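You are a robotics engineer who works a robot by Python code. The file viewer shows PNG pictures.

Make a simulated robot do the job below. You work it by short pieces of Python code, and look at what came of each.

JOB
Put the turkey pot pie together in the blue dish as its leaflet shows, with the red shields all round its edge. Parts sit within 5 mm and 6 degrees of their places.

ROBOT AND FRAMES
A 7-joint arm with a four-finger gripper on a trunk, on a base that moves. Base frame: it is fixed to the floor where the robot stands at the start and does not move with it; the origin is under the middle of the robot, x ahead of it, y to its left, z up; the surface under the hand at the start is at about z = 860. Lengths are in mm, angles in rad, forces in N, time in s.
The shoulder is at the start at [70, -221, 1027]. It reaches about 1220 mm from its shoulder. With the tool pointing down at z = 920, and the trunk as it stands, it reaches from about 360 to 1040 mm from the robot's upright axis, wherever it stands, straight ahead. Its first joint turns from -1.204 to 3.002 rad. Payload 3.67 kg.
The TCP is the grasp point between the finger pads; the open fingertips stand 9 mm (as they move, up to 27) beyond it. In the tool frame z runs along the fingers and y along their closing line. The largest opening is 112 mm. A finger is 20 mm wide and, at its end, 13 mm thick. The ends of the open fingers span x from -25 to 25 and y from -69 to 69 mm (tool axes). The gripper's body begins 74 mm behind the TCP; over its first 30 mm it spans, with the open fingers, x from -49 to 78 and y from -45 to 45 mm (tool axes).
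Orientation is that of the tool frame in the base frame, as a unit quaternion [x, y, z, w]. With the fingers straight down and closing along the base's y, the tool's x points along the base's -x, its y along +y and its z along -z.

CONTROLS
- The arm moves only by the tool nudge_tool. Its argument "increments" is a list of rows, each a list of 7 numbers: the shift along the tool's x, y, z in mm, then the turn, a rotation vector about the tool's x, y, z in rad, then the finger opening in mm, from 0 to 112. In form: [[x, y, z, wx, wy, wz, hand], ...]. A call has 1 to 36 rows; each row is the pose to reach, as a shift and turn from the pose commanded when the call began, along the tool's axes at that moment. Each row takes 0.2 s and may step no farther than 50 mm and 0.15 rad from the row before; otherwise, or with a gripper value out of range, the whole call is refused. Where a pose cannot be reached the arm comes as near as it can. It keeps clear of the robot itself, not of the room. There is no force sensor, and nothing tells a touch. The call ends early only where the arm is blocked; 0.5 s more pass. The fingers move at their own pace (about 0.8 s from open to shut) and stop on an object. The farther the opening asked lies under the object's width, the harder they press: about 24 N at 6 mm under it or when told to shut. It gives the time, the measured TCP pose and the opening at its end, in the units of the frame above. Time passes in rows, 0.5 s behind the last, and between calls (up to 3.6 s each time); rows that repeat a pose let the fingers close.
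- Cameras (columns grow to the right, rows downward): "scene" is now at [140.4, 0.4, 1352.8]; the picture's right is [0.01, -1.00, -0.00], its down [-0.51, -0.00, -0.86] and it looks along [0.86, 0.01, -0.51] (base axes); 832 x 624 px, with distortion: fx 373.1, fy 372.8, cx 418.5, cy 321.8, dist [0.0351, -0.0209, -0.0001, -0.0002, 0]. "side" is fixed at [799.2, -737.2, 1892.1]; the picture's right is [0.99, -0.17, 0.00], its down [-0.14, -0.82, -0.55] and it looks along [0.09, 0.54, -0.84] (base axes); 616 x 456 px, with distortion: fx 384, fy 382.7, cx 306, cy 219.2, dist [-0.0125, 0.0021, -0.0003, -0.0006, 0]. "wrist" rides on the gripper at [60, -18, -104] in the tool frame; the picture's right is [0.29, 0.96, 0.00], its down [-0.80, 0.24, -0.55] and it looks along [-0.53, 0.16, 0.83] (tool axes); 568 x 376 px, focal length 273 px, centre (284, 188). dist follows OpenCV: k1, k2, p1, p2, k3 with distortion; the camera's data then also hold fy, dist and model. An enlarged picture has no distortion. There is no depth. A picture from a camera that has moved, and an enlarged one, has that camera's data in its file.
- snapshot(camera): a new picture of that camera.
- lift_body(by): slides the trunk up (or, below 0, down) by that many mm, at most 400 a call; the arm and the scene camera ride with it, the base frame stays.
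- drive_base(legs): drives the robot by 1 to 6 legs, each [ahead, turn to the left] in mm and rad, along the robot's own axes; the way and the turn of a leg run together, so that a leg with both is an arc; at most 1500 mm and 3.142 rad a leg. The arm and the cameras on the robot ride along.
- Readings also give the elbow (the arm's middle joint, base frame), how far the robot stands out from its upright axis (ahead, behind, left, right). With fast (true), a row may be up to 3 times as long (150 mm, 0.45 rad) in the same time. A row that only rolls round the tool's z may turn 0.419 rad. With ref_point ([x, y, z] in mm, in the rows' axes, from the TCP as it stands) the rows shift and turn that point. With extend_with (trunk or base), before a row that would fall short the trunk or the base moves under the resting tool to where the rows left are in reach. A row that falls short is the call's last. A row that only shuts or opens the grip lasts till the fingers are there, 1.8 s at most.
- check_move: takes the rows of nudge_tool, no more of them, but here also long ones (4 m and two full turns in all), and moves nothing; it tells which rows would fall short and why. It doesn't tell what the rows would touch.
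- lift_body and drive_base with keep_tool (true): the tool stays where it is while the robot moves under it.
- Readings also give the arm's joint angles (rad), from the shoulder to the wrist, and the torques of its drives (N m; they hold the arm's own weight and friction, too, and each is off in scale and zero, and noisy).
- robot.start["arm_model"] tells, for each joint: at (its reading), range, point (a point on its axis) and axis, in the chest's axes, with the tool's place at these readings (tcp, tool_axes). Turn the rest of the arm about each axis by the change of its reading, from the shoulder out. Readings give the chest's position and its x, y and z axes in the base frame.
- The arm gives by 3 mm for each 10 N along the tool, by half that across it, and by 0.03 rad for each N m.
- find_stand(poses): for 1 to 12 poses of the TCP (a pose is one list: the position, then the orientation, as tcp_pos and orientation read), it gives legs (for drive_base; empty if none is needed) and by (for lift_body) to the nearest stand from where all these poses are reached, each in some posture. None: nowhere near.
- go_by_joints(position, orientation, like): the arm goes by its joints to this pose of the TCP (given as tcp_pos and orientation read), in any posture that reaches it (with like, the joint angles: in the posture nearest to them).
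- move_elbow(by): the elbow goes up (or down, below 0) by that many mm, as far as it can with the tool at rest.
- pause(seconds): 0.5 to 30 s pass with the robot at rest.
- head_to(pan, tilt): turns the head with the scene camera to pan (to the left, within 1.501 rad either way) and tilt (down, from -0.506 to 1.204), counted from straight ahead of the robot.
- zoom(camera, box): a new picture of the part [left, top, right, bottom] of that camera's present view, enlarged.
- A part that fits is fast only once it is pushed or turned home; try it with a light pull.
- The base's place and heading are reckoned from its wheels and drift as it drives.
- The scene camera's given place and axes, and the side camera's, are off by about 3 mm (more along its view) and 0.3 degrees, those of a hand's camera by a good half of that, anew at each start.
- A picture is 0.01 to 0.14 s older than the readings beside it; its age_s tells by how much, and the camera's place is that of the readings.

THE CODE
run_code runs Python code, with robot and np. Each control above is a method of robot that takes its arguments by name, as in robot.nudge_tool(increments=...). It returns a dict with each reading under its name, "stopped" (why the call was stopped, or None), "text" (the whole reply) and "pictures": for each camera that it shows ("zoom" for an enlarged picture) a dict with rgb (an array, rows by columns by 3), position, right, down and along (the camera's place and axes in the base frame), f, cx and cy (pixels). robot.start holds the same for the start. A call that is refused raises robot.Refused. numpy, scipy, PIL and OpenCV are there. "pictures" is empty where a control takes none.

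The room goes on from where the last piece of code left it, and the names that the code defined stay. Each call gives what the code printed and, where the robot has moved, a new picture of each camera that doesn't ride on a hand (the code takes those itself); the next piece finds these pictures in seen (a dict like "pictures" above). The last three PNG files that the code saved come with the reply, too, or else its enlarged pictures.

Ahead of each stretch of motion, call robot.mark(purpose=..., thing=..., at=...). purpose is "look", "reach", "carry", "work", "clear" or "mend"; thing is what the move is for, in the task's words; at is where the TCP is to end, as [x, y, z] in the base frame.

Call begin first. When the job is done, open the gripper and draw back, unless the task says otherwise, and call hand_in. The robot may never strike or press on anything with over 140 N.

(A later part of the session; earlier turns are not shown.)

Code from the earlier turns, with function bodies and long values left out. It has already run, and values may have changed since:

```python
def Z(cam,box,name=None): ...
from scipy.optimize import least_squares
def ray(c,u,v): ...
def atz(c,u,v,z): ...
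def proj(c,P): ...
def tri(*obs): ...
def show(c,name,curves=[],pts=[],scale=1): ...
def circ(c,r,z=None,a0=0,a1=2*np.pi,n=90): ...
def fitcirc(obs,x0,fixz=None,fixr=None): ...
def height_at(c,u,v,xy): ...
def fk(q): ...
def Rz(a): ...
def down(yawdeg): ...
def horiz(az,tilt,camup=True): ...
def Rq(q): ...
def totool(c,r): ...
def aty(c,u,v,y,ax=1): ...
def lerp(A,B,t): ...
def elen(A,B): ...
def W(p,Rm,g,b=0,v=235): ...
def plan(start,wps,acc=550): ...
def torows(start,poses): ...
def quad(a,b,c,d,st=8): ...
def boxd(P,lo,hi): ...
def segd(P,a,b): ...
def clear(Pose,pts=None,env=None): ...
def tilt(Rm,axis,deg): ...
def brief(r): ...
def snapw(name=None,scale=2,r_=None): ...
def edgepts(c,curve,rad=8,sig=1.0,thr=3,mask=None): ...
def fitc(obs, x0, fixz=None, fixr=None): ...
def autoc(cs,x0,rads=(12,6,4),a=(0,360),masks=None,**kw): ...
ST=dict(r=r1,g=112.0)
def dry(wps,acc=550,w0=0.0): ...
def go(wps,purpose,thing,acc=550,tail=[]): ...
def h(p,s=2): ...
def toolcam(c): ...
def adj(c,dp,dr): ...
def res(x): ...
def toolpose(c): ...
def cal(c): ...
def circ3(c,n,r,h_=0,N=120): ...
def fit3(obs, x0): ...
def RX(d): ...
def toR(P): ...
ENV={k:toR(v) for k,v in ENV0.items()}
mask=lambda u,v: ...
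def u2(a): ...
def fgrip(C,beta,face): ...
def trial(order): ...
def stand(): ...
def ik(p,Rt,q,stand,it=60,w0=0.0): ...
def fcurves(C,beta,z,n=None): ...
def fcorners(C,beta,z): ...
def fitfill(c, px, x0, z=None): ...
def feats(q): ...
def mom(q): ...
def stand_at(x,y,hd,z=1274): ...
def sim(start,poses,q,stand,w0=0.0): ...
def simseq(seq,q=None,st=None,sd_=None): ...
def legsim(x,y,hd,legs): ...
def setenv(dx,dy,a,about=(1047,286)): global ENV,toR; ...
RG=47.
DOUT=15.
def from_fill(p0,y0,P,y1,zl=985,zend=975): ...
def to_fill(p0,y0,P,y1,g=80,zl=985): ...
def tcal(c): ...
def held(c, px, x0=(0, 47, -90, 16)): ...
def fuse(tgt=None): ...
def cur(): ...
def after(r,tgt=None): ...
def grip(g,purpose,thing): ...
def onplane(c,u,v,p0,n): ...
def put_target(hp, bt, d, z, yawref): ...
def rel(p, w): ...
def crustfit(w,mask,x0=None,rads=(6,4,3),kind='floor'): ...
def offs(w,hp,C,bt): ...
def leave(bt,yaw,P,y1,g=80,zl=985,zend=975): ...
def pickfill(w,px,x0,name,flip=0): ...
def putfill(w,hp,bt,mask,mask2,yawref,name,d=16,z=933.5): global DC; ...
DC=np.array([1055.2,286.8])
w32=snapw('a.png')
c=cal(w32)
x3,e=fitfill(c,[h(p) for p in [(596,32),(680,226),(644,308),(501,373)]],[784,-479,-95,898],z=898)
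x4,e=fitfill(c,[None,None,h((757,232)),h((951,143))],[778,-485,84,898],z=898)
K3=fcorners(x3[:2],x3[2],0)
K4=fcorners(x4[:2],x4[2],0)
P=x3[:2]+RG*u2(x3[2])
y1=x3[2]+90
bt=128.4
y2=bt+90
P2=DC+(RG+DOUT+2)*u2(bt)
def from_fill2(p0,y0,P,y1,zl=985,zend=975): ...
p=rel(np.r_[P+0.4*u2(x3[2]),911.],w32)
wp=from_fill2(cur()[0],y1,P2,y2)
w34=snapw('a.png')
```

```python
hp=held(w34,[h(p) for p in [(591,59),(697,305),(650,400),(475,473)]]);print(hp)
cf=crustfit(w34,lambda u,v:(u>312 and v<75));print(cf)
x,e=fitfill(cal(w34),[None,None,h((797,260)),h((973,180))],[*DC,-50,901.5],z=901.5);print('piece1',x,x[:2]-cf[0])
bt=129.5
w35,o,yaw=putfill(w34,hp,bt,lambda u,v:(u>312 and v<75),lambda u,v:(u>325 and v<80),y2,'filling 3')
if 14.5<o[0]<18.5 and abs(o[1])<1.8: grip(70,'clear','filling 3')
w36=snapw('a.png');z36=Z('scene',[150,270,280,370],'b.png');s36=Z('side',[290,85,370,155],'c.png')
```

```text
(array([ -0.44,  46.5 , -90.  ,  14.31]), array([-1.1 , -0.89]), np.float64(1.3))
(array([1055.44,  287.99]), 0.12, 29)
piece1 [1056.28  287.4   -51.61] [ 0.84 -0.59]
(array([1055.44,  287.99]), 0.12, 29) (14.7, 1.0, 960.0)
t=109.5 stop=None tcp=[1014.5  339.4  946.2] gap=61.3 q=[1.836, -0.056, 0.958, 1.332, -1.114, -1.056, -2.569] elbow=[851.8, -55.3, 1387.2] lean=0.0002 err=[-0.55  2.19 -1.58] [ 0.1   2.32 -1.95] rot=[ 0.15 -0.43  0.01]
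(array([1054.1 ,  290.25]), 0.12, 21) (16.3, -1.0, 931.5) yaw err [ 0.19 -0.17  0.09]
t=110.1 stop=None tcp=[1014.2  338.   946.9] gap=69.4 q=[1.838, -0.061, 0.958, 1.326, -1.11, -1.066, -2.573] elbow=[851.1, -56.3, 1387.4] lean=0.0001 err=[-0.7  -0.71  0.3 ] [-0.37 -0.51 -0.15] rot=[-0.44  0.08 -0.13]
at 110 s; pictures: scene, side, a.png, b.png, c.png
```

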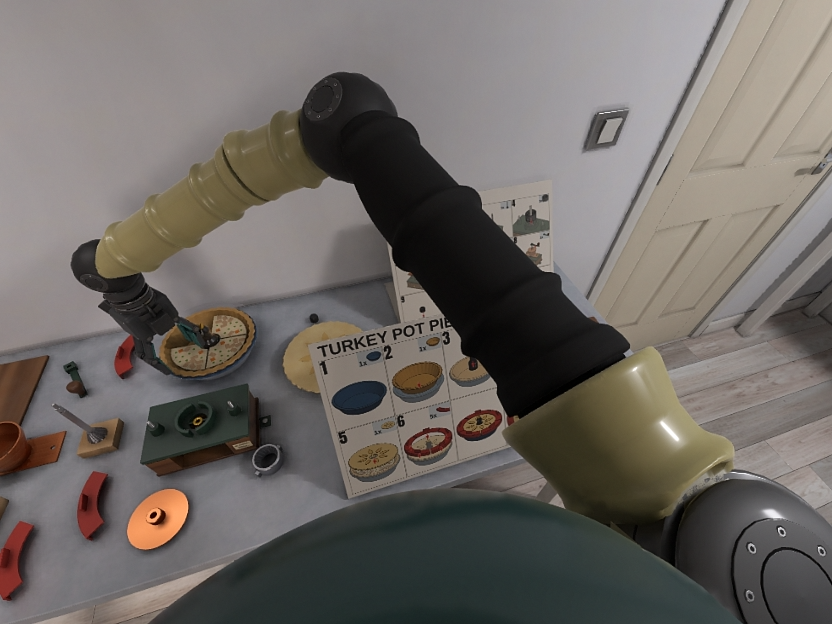

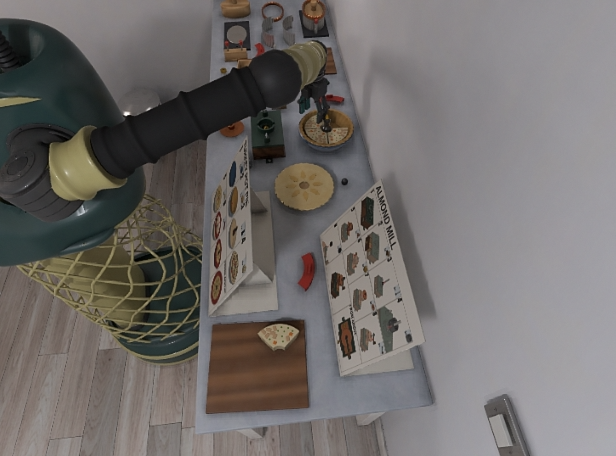

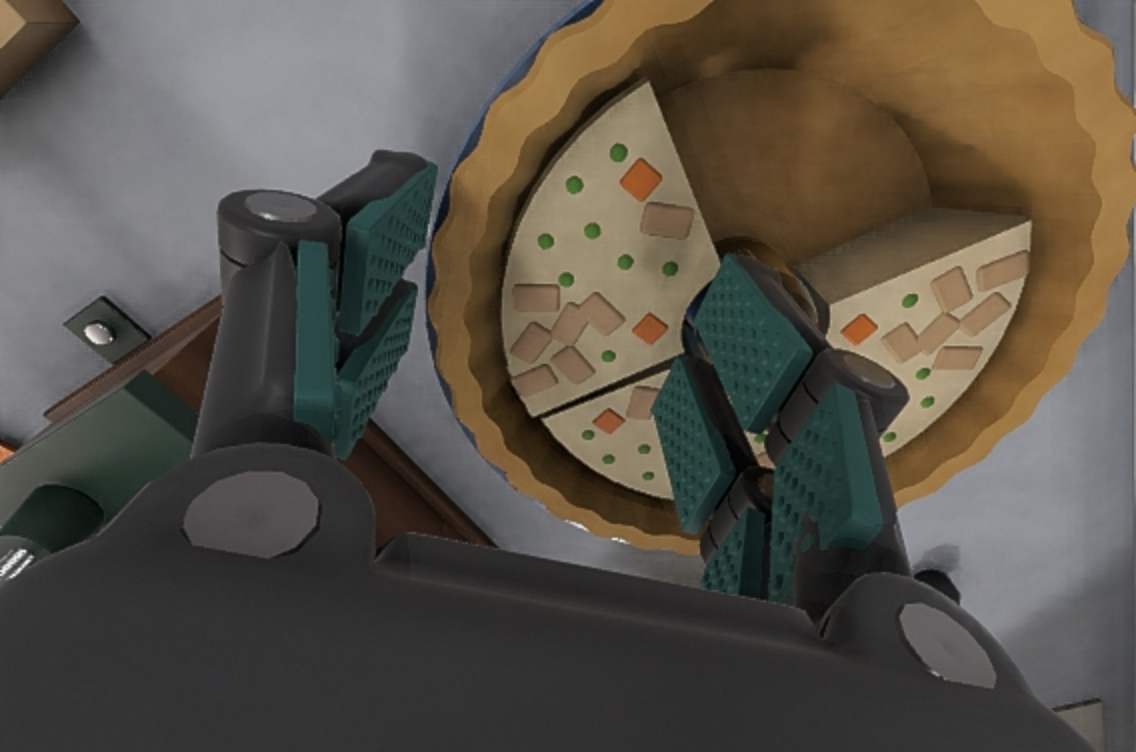

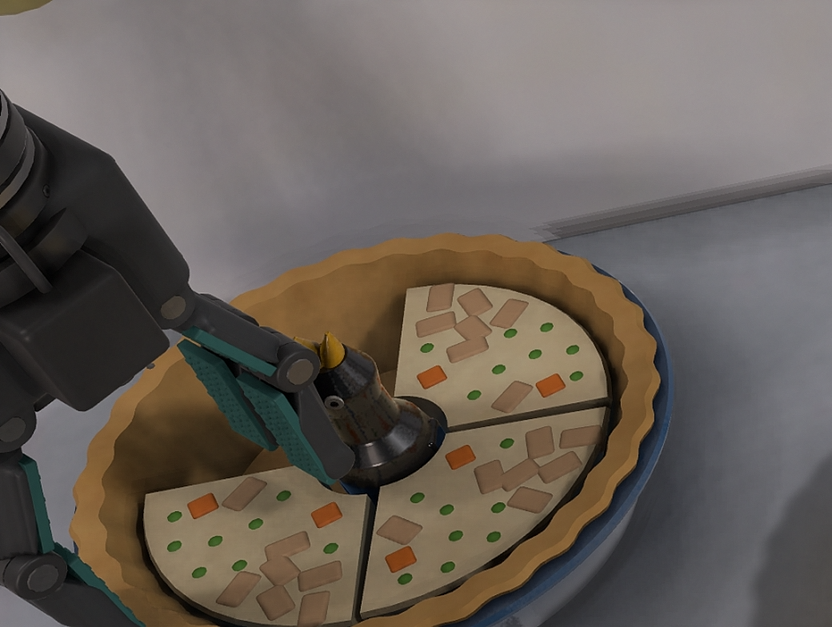

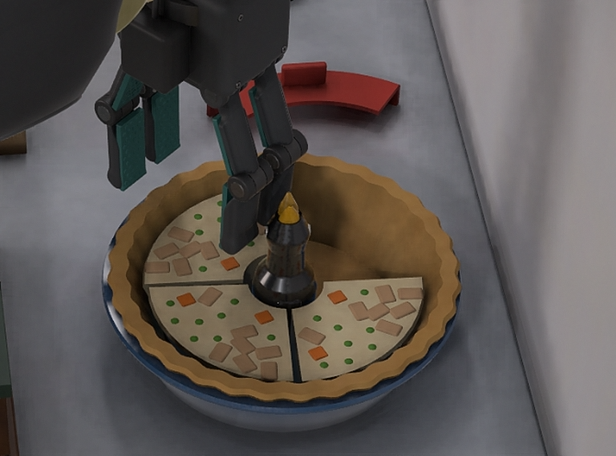

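```python
c=cal(w36);cf=crustfit(w36,lambda u,v:(u>335 and v<85));print(cf)
x,e=fitfill(c,[h(p) if p else None for p in [(649,80),(718,262),None,(534,418)]],[*DC,bt,901],z=901.5);print('p3',x,e,x[:2]-cf[0])
x1,e=fitfill(c,[None,None,h((830,303)),h((1031,220))],[*DC,-50,901.5],z=901.5);print('p1',x1,x1[:2]-cf[0])
a,b=atz(c,*h((649,80)),901.5),atz(c,*h((1031,220)),901.5);a2,b2=atz(c,*h((718,262)),901.5),atz(c,*h((830,303)),901.5)
print('pocket chords',np.linalg.norm(a-b),np.linalg.norm(a2-b2),'mid angle',np.degrees(np.arctan2(*((a+b)[:2]/2-cf[0])[::-1])))
print('wall',[atz(cal(w34),*h(p),860) for p in[(1068,0),(1100,400),(1125,750)]])
DC=np.array([1055.,287.5])
C,b=(776.5,-485.3),84.2;P=np.array(C)+RG*u2(b);y1=b-90
p0=cur()[0];f=lambda t:down(yaw+(y1-yaw)*t)
wp=[W([*(p0[:2]+5*u2(bt)),1012],f(0),72,(25,40)),W([915,-30,985],f(.42),78,130),W([890,-450,985],f(.84),78,(110,70)),W([*P,975],f(1),78)]
simseq([('to',wp)])
go(wp,'reach','filling 4')
w37=snapw('a.png');z37=Z('scene',[150,290,280,390],'b.png')
```

```text
(array([1053.74,  288.29]), 0.12, 21)
p3 [1054.04  290.34  130.35] 4.4 [0.3  2.05]
p1 [1054.42  288.71  -51.57] [0.68 0.42]
pocket chords 113.14467517473541 37.95661550891613 mid angle 39.83736850284142
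wall [array([1190.64,  295.39,  860.  ]), array([1178.7 ,  107.03,  860.  ]), array([1148.85, -328.56,  860.  ])]
to [ 2.65  0.53 -0.49  2.2  -0.6  -0.3   0.08] n 31 err 0.0 (31, 'alm', 'fing', 21) mar 0.31 4 dq 0.15 [ 610. -413. 1646.] mom 30.6 27.8
t=116.7 stop=None tcp=[ 780.9 -439.4  974.9] gap=77.8 q=[2.649, 0.532, -0.487, 2.204, -0.635, -0.302, 0.103] elbow=[610.3, -415.9, 1647.7] lean=0.0008 err=[-0.35 -0.86 -0.1 ] [ 0.6  -1.4   0.28] rot=[-0.12 -0.11  0.18]
at 117 s; pictures: scene, side, a.png, b.png
```

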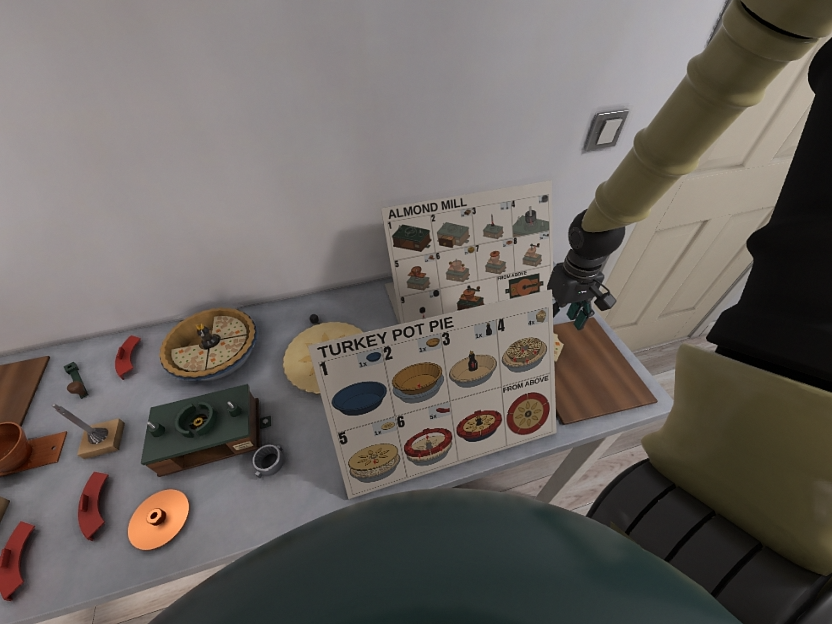

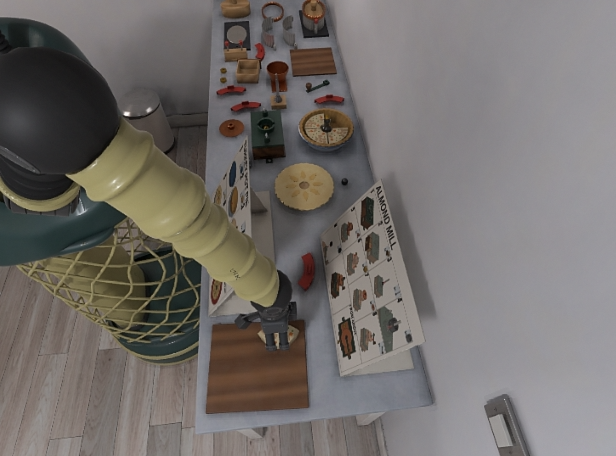

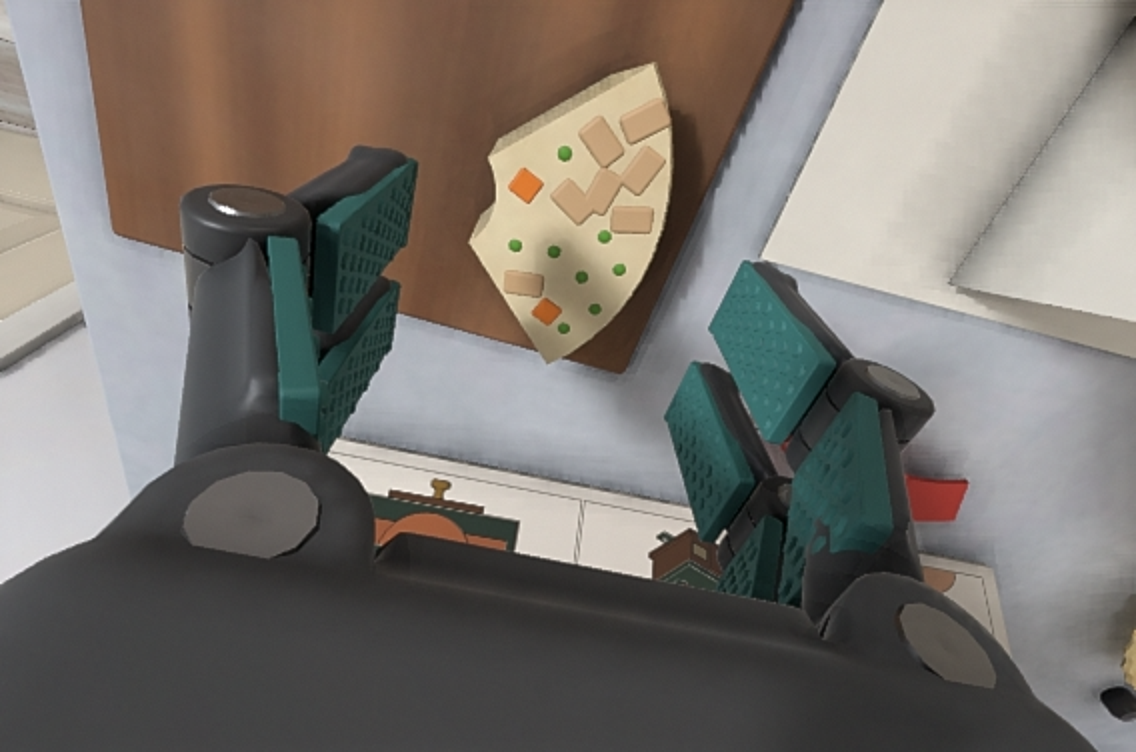

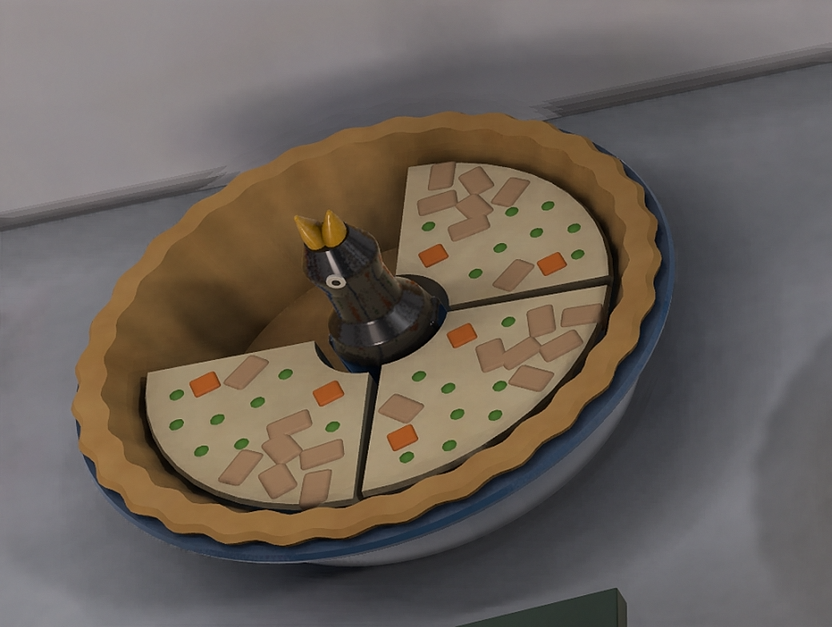

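```python
y1=pickfill(w37,[(549,364),(469,243),(488,158),(654,62)],[776,-485,84,897],'filling 4',flip=-180)
w38=snapw('c.png')
bt=39.7;y2=bt-90;P2=DC+(RG+DOUT+2)*u2(bt)
p0=cur()[0];f=lambda t:down(y1+(y2-y1)*t)
wp=[W([p0[0]+8,p0[1]-8,975],f(0),0,30),W([910,-440,985],f(.1),0,80),W([925,-30,985],f(.55),0,130),W([P2[0]-30,P2[1]-70,1030],f(.95),0,50),W([*P2,1015],f(1),0,(30,15)),W([*P2,975],f(1),0)]
ENV['bird']=np.r_[np.linspace([*DC,900],[*DC,961+25],8),circ([*DC,938+25],12.5,n=12)]
simseq([('back',wp)]);ENV.pop('bird')
ps=plan(cur(),wp,450);print(np.array([P_[0] for P_ in ps[-9:]]))
```

```text
[ 775.77 -484.98   84.31] 1.4
t=118.9 stop=None tcp=[ 779.8 -437.5  911.3] gap=61.7 q=[2.489, 0.553, -0.45, 2.175, -0.635, -0.183, 0.117] elbow=[661.8, -421.9, 1602.1] lean=0.0005 err=[-0.12  0.07  0.52] [1.9  1.02 0.55] rot=[ 0.35  0.1  -0.04]
back [ 2.03 -0.4   0.3   1.07 -0.12 -0.93  1.52] n 24 err 0.1 (12, 'bird', 'fing', 20) mar 0.0 2 dq 0.14 [ 776.   90. 1455.] mom 28.5 -28.7
[[ 982.48   81.04 1002.33]
 [1003.38  121.46 1008.63]
 [1024.3   161.89 1014.94]
 [1045.22  202.31 1021.25]
 [1065.93  243.01 1026.13]
 [1085.38  284.51 1024.14]
 [1101.72  322.49 1011.98]
 [1104.24  328.38  985.97]
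 [1104.24  328.38  975.  ]]
at 119 s; pictures: scene, side, c.png
```

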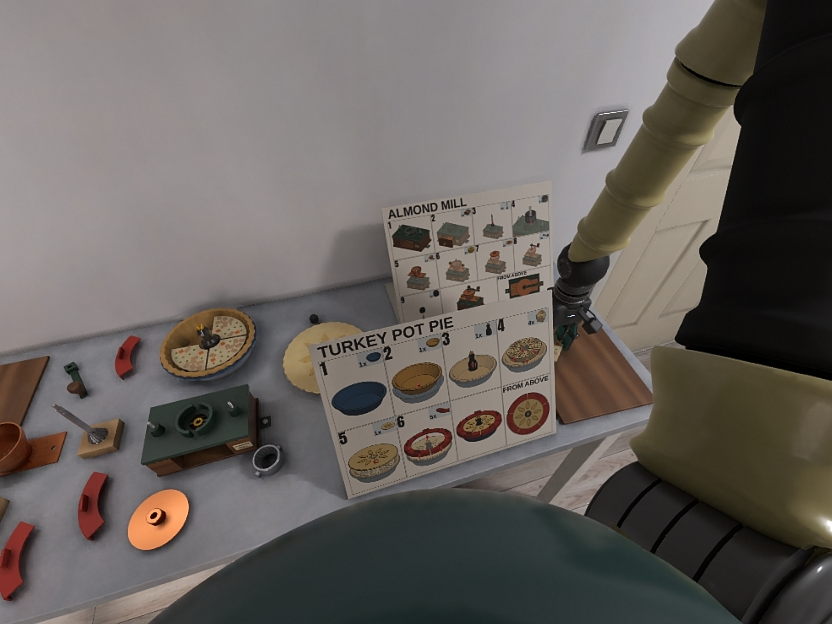

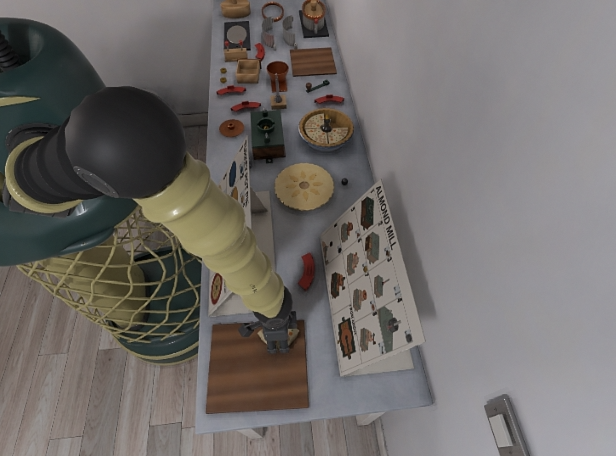

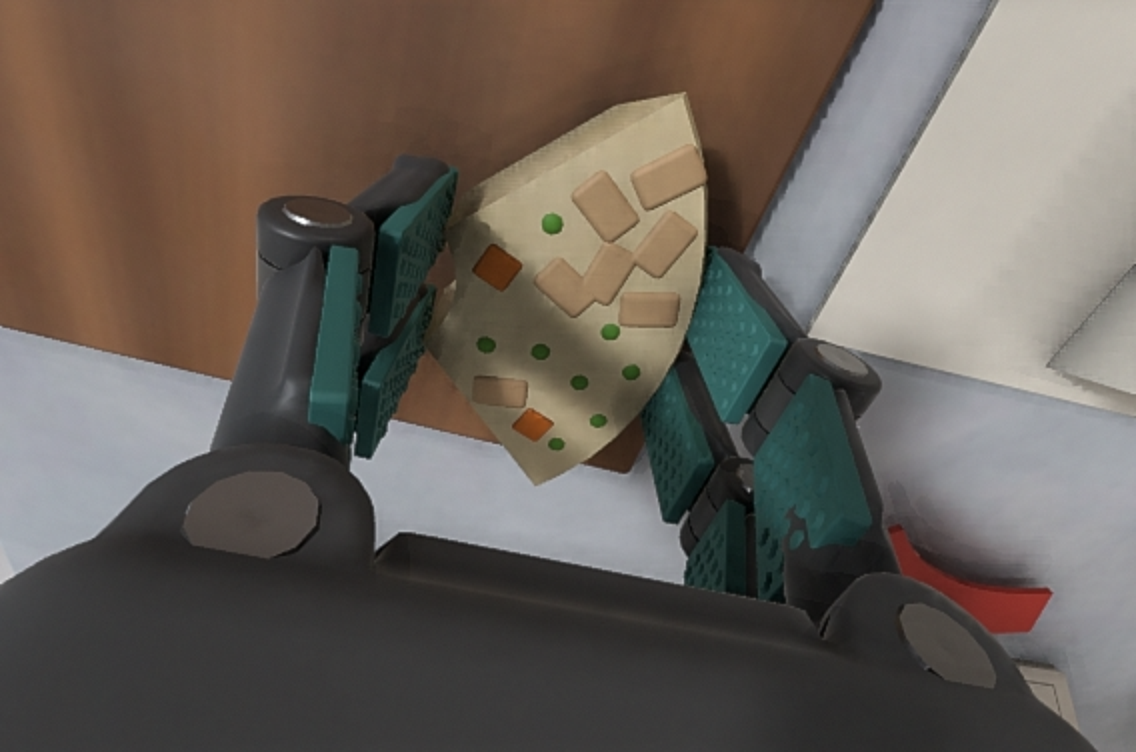

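```python
go(wp,'carry','filling 4',acc=450)
w39=snapw('a.png');z39=Z('scene',[150,270,280,370],'b.png')
```

```text
t=124.2 stop=None tcp=[1104.6  329.6  973. ] gap=61.7 q=[1.981, -0.293, 0.492, 1.063, -0.41, -0.965, 1.662] elbow=[800.8, 44.0, 1438.4] lean=0.0 err=[ 0.36  1.22 -2.  ] [ 1.74  1.18 -1.79] rot=[ 0.2   0.16 -0.01]
at 124 s; pictures: scene, side, a.png, b.png
```

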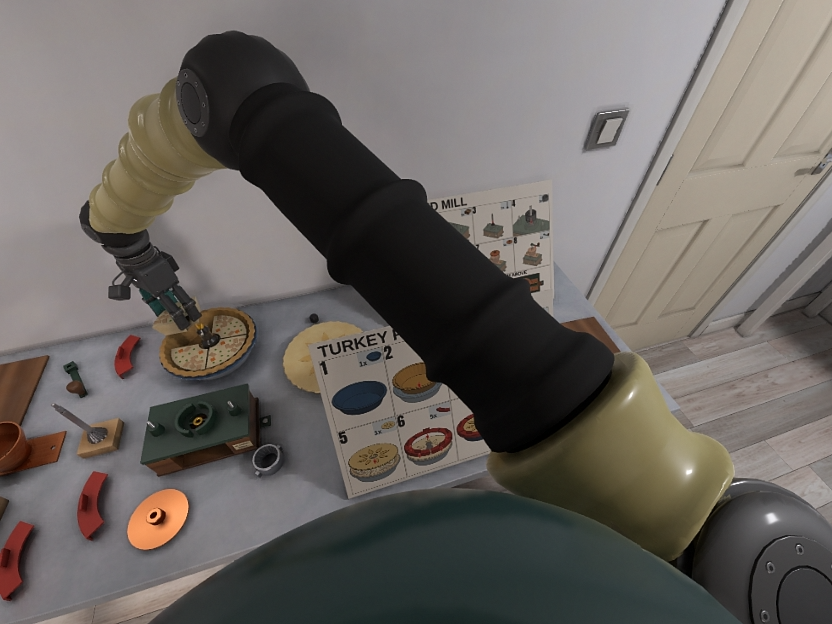

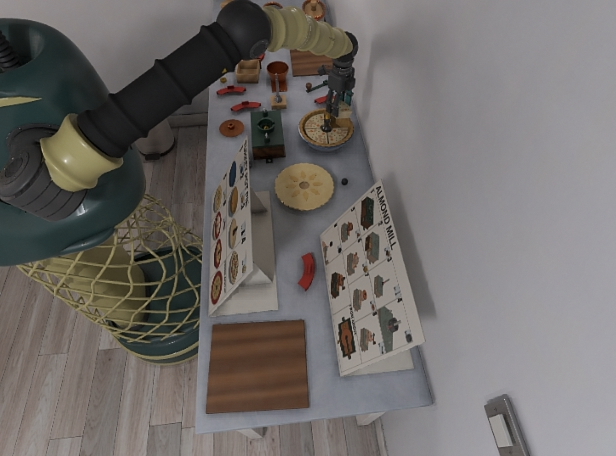

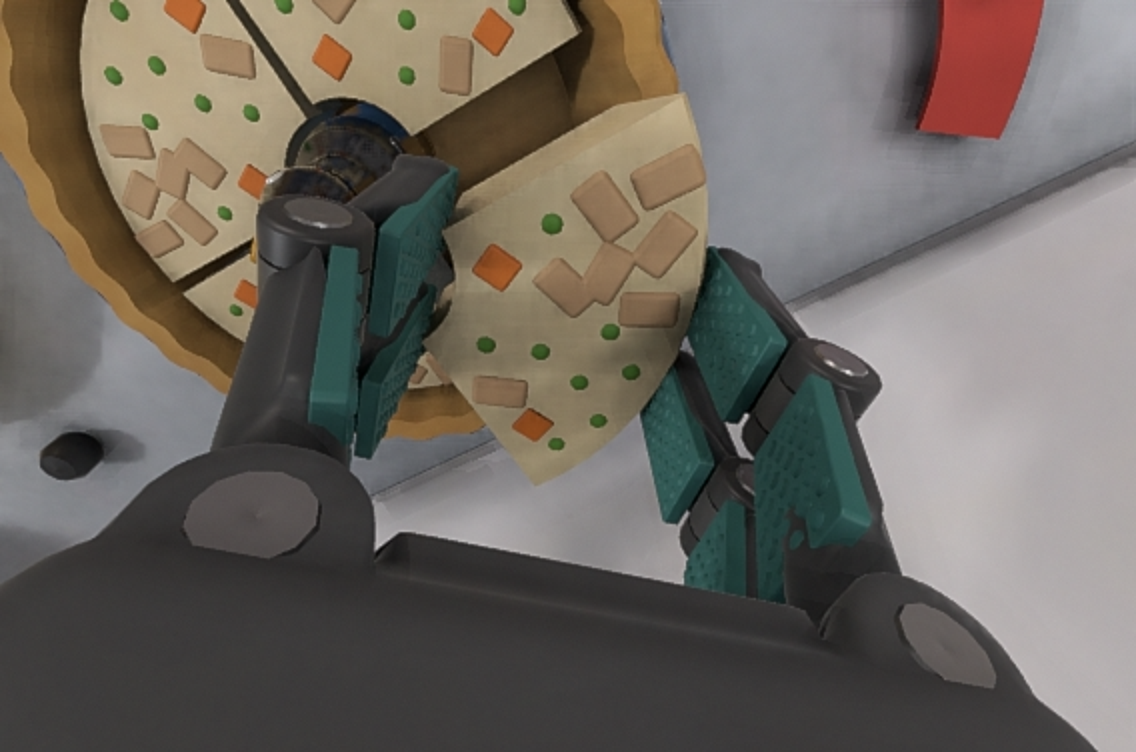

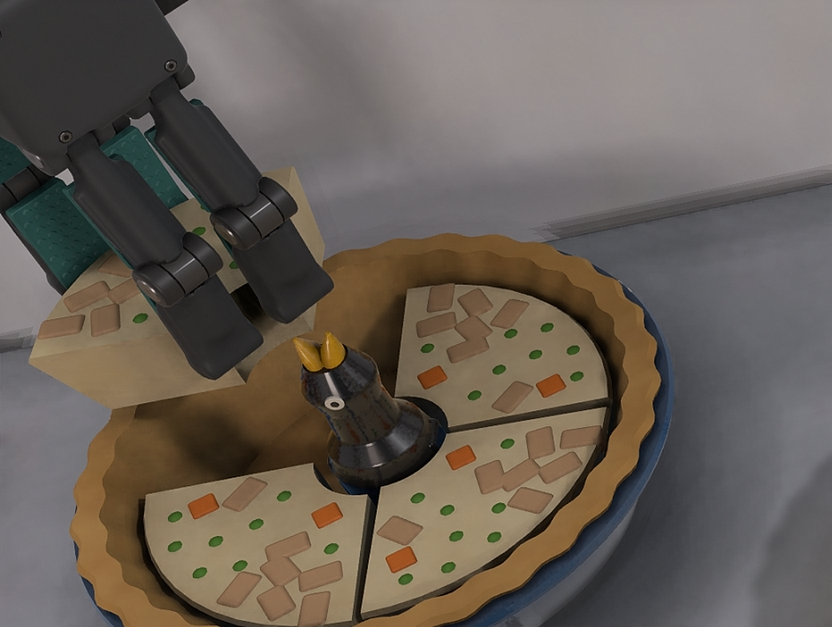

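```python
hp=held(w39,[h(p) for p in [(537,487),(425,345),(446,228),(685,92)]],x0=(0,-47,90,15));print(hp)
c=cal(w39)
mk=lambda u,v:(u<115 and v<195) or (u>290 and v<42) or (200<u<235 and v>200)
cf=crustfit(w39,mk,kind='rim',rads=(6,5,4));print(cf,offs(w39,hp,cf[0],bt))
x,e=fitfill(c,[h(p) if p else None for p in [(581,30),(412,137),(314,105),None]],[*DC,129,901],z=901.5);print('p3',x,e,x[:2]-cf[0])
x,e=fitfill(c,[h(p) if p else None for p in [None,(305,118),None,(173,281)]],[*DC,218,901],z=901.5);print('p2',x,e,x[:2]-cf[0])
a=atz(c,*h((581,30)),901.5)[:2]-cf[0];print('p3 oa angle',np.degrees(np.arctan2(a[1],a[0])),np.linalg.norm(a))
cf0=crustfit(w36,lambda u,v:(u>335 and v<85))[0]
for p in[(649,80),(1031,220)]:a=atz(cal(w36),*h(p),901.5)[:2]-cf0;print(np.degrees(np.arctan2(a[1],a[0])),np.linalg.norm(a))
show(c,'a.png',[circ([*cf[0],911.5],87.3),circ([*cf[0],901.5],78.5),circ([*cf[0],901.5],21.3),circ([*cf[0],937],12.5)],scale=2)
```

```text
(array([  0.13, -45.77,  90.31,  15.22]), array([ 5.36, -3.18]), np.float64(1.5))
(array([1055.13,  285.89]), 0.43, 32) (21.2, 1.1, 958.1)
p3 [1054.25  288.26  130.18] 0.3 [-0.88  2.36]
p2 [1055.32  285.42  218.33] 0.8 [ 0.18 -0.47]
p3 oa angle 86.6991316359927 80.67618502449588
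85.68855618944454 78.84129028217306
-6.591925529824345 78.07615839535147
at 124 s; pictures: a.png
```

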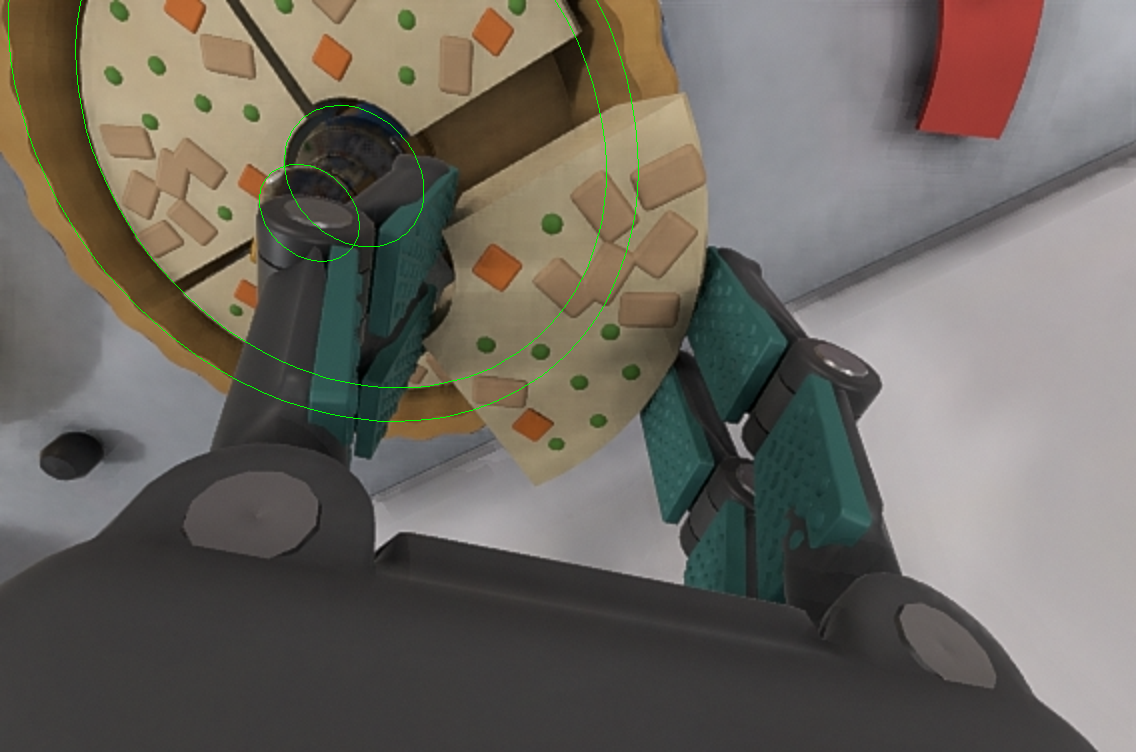

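```python
px=[h(p) for p in [(537,487),(425,345),(446,228),(685,92)]]
def res(x):
    Q=(fcorners([0,0],0,0)*[1,-1,1])@Rz(np.radians(x[2])).T+[x[0],x[1],x[3]];return (proj(tcal(w39),Q)-px).ravel()
s=least_squares(res,[0,-47,90,15]);print(s.x,s.fun)
hp=(np.array([s.x[0],-46.8,90.0,s.x[3]]),)
DC=np.array([1055.1,286.5]);bt=39.8
p,Rm,yaw=put_target(hp,bt,16,934,y2);print(p,yaw)
go([W(rel(p,w39),Rm,0,v=60)],'carry','filling 4',acc=250)
w40=snapw('a.png');z40=Z('scene',[150,270,280,370],'b.png');s40=Z('side',[290,85,370,155],'c.png')
```

```text
[ -0.63 -46.05  89.46  13.51] [ 1.34 -0.05 -0.47 -2.45 -1.47  1.67  0.78  0.47]
[1102.95  327.18  947.51] -50.199999999999974
t=125.1 stop=None tcp=[1103.1  325.3  947.6] gap=61.7 q=[1.957, -0.297, 0.48, 1.072, -0.426, -0.932, 1.672] elbow=[808.5, 47.1, 1428.9] lean=-0.0002 err=[ 1.19 -1.5  -0.44] [ 1.32 -2.43  0.44] rot=[ 0.06 -0.15 -0.01]
at 125 s; pictures: scene, side, a.png, b.png, c.png
```

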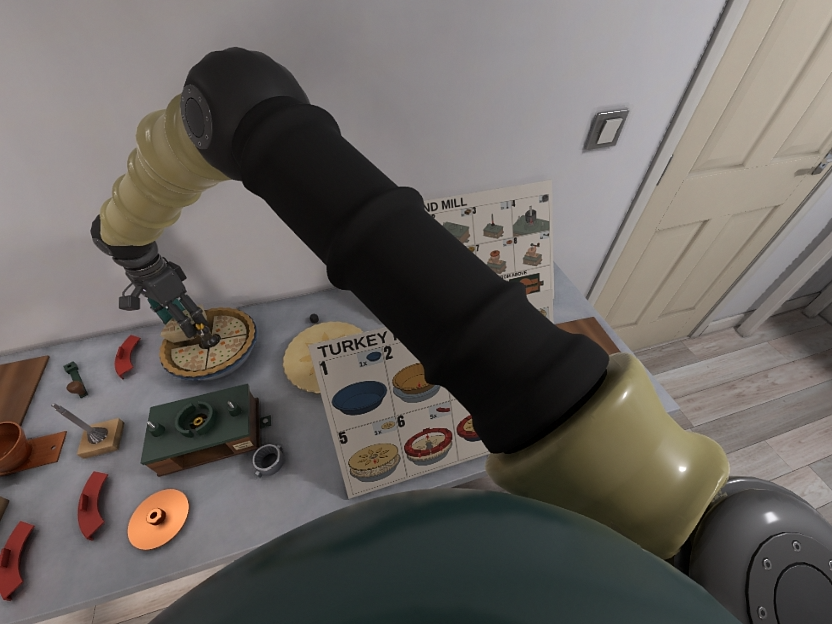

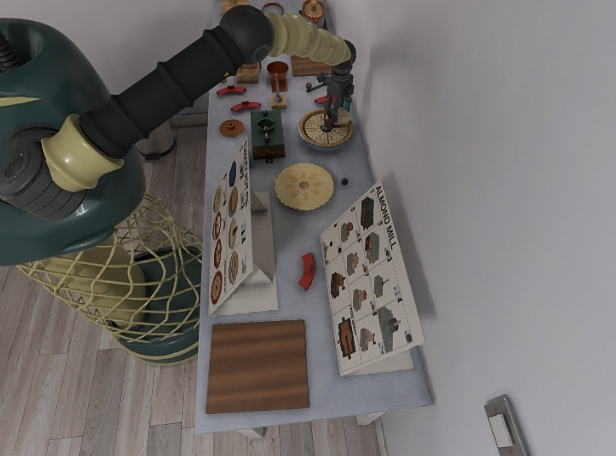

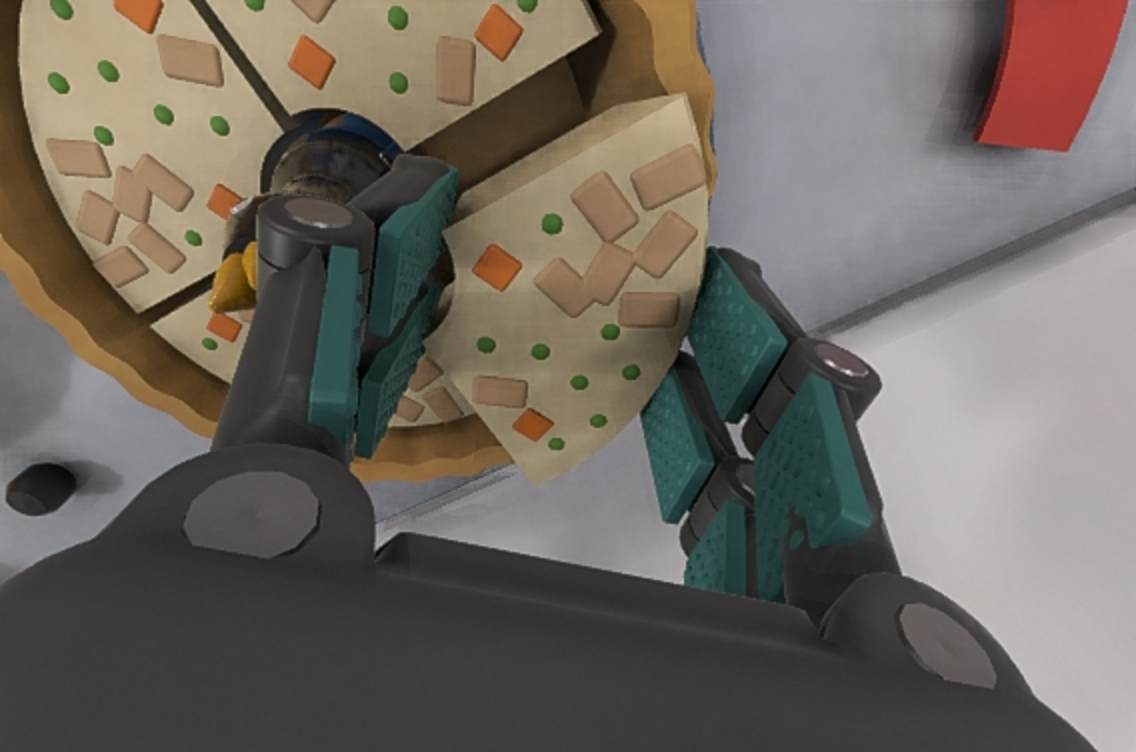

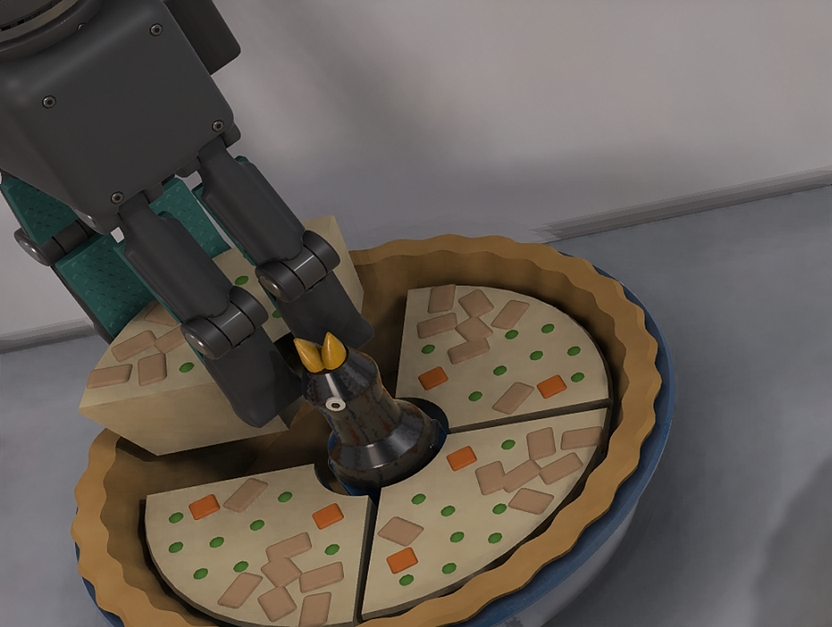

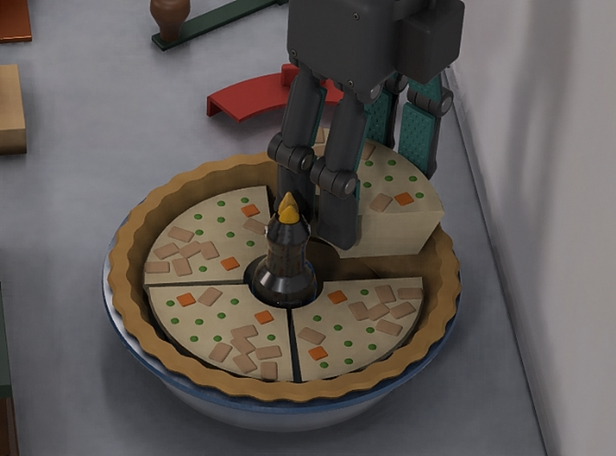

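```python
lm39=[(581,30),(314,105),(173,281),(406,75),(203,103)];lm40=[(602,34),(291,118),(136,314),(398,83),(163,115)]
d=np.mean([atz(cal(w40),*h(b),901.5)-atz(cal(w39),*h(a),901.5) for a,b in zip(lm39,lm40)],0);print(d)
o=offs(w40,hp,DC+d[:2],bt);print(o)
if 14.3<o[0]<18.5 and abs(o[1])<2.2: grip(70,'clear','filling 4')
w41=snapw('a.png');z41=Z('scene',[150,270,280,370],'b.png');s41=Z('side',[290,85,370,155],'c.png')
```

```text
[-0.26 -2.04  0.  ]
(15.9, -1.0, 935.0)
t=125.7 stop=None tcp=[1101.9  327.5  947.6] gap=69.6 q=[1.957, -0.297, 0.48, 1.073, -0.426, -0.93, 1.672] elbow=[808.5, 47.1, 1428.9] lean=0.0001 err=[-0.85  2.01 -0.44] [0.31 0.92 0.95] rot=[ 0.1  -0.07 -0.03]
at 126 s; pictures: scene, side, a.png, b.png, c.png
```

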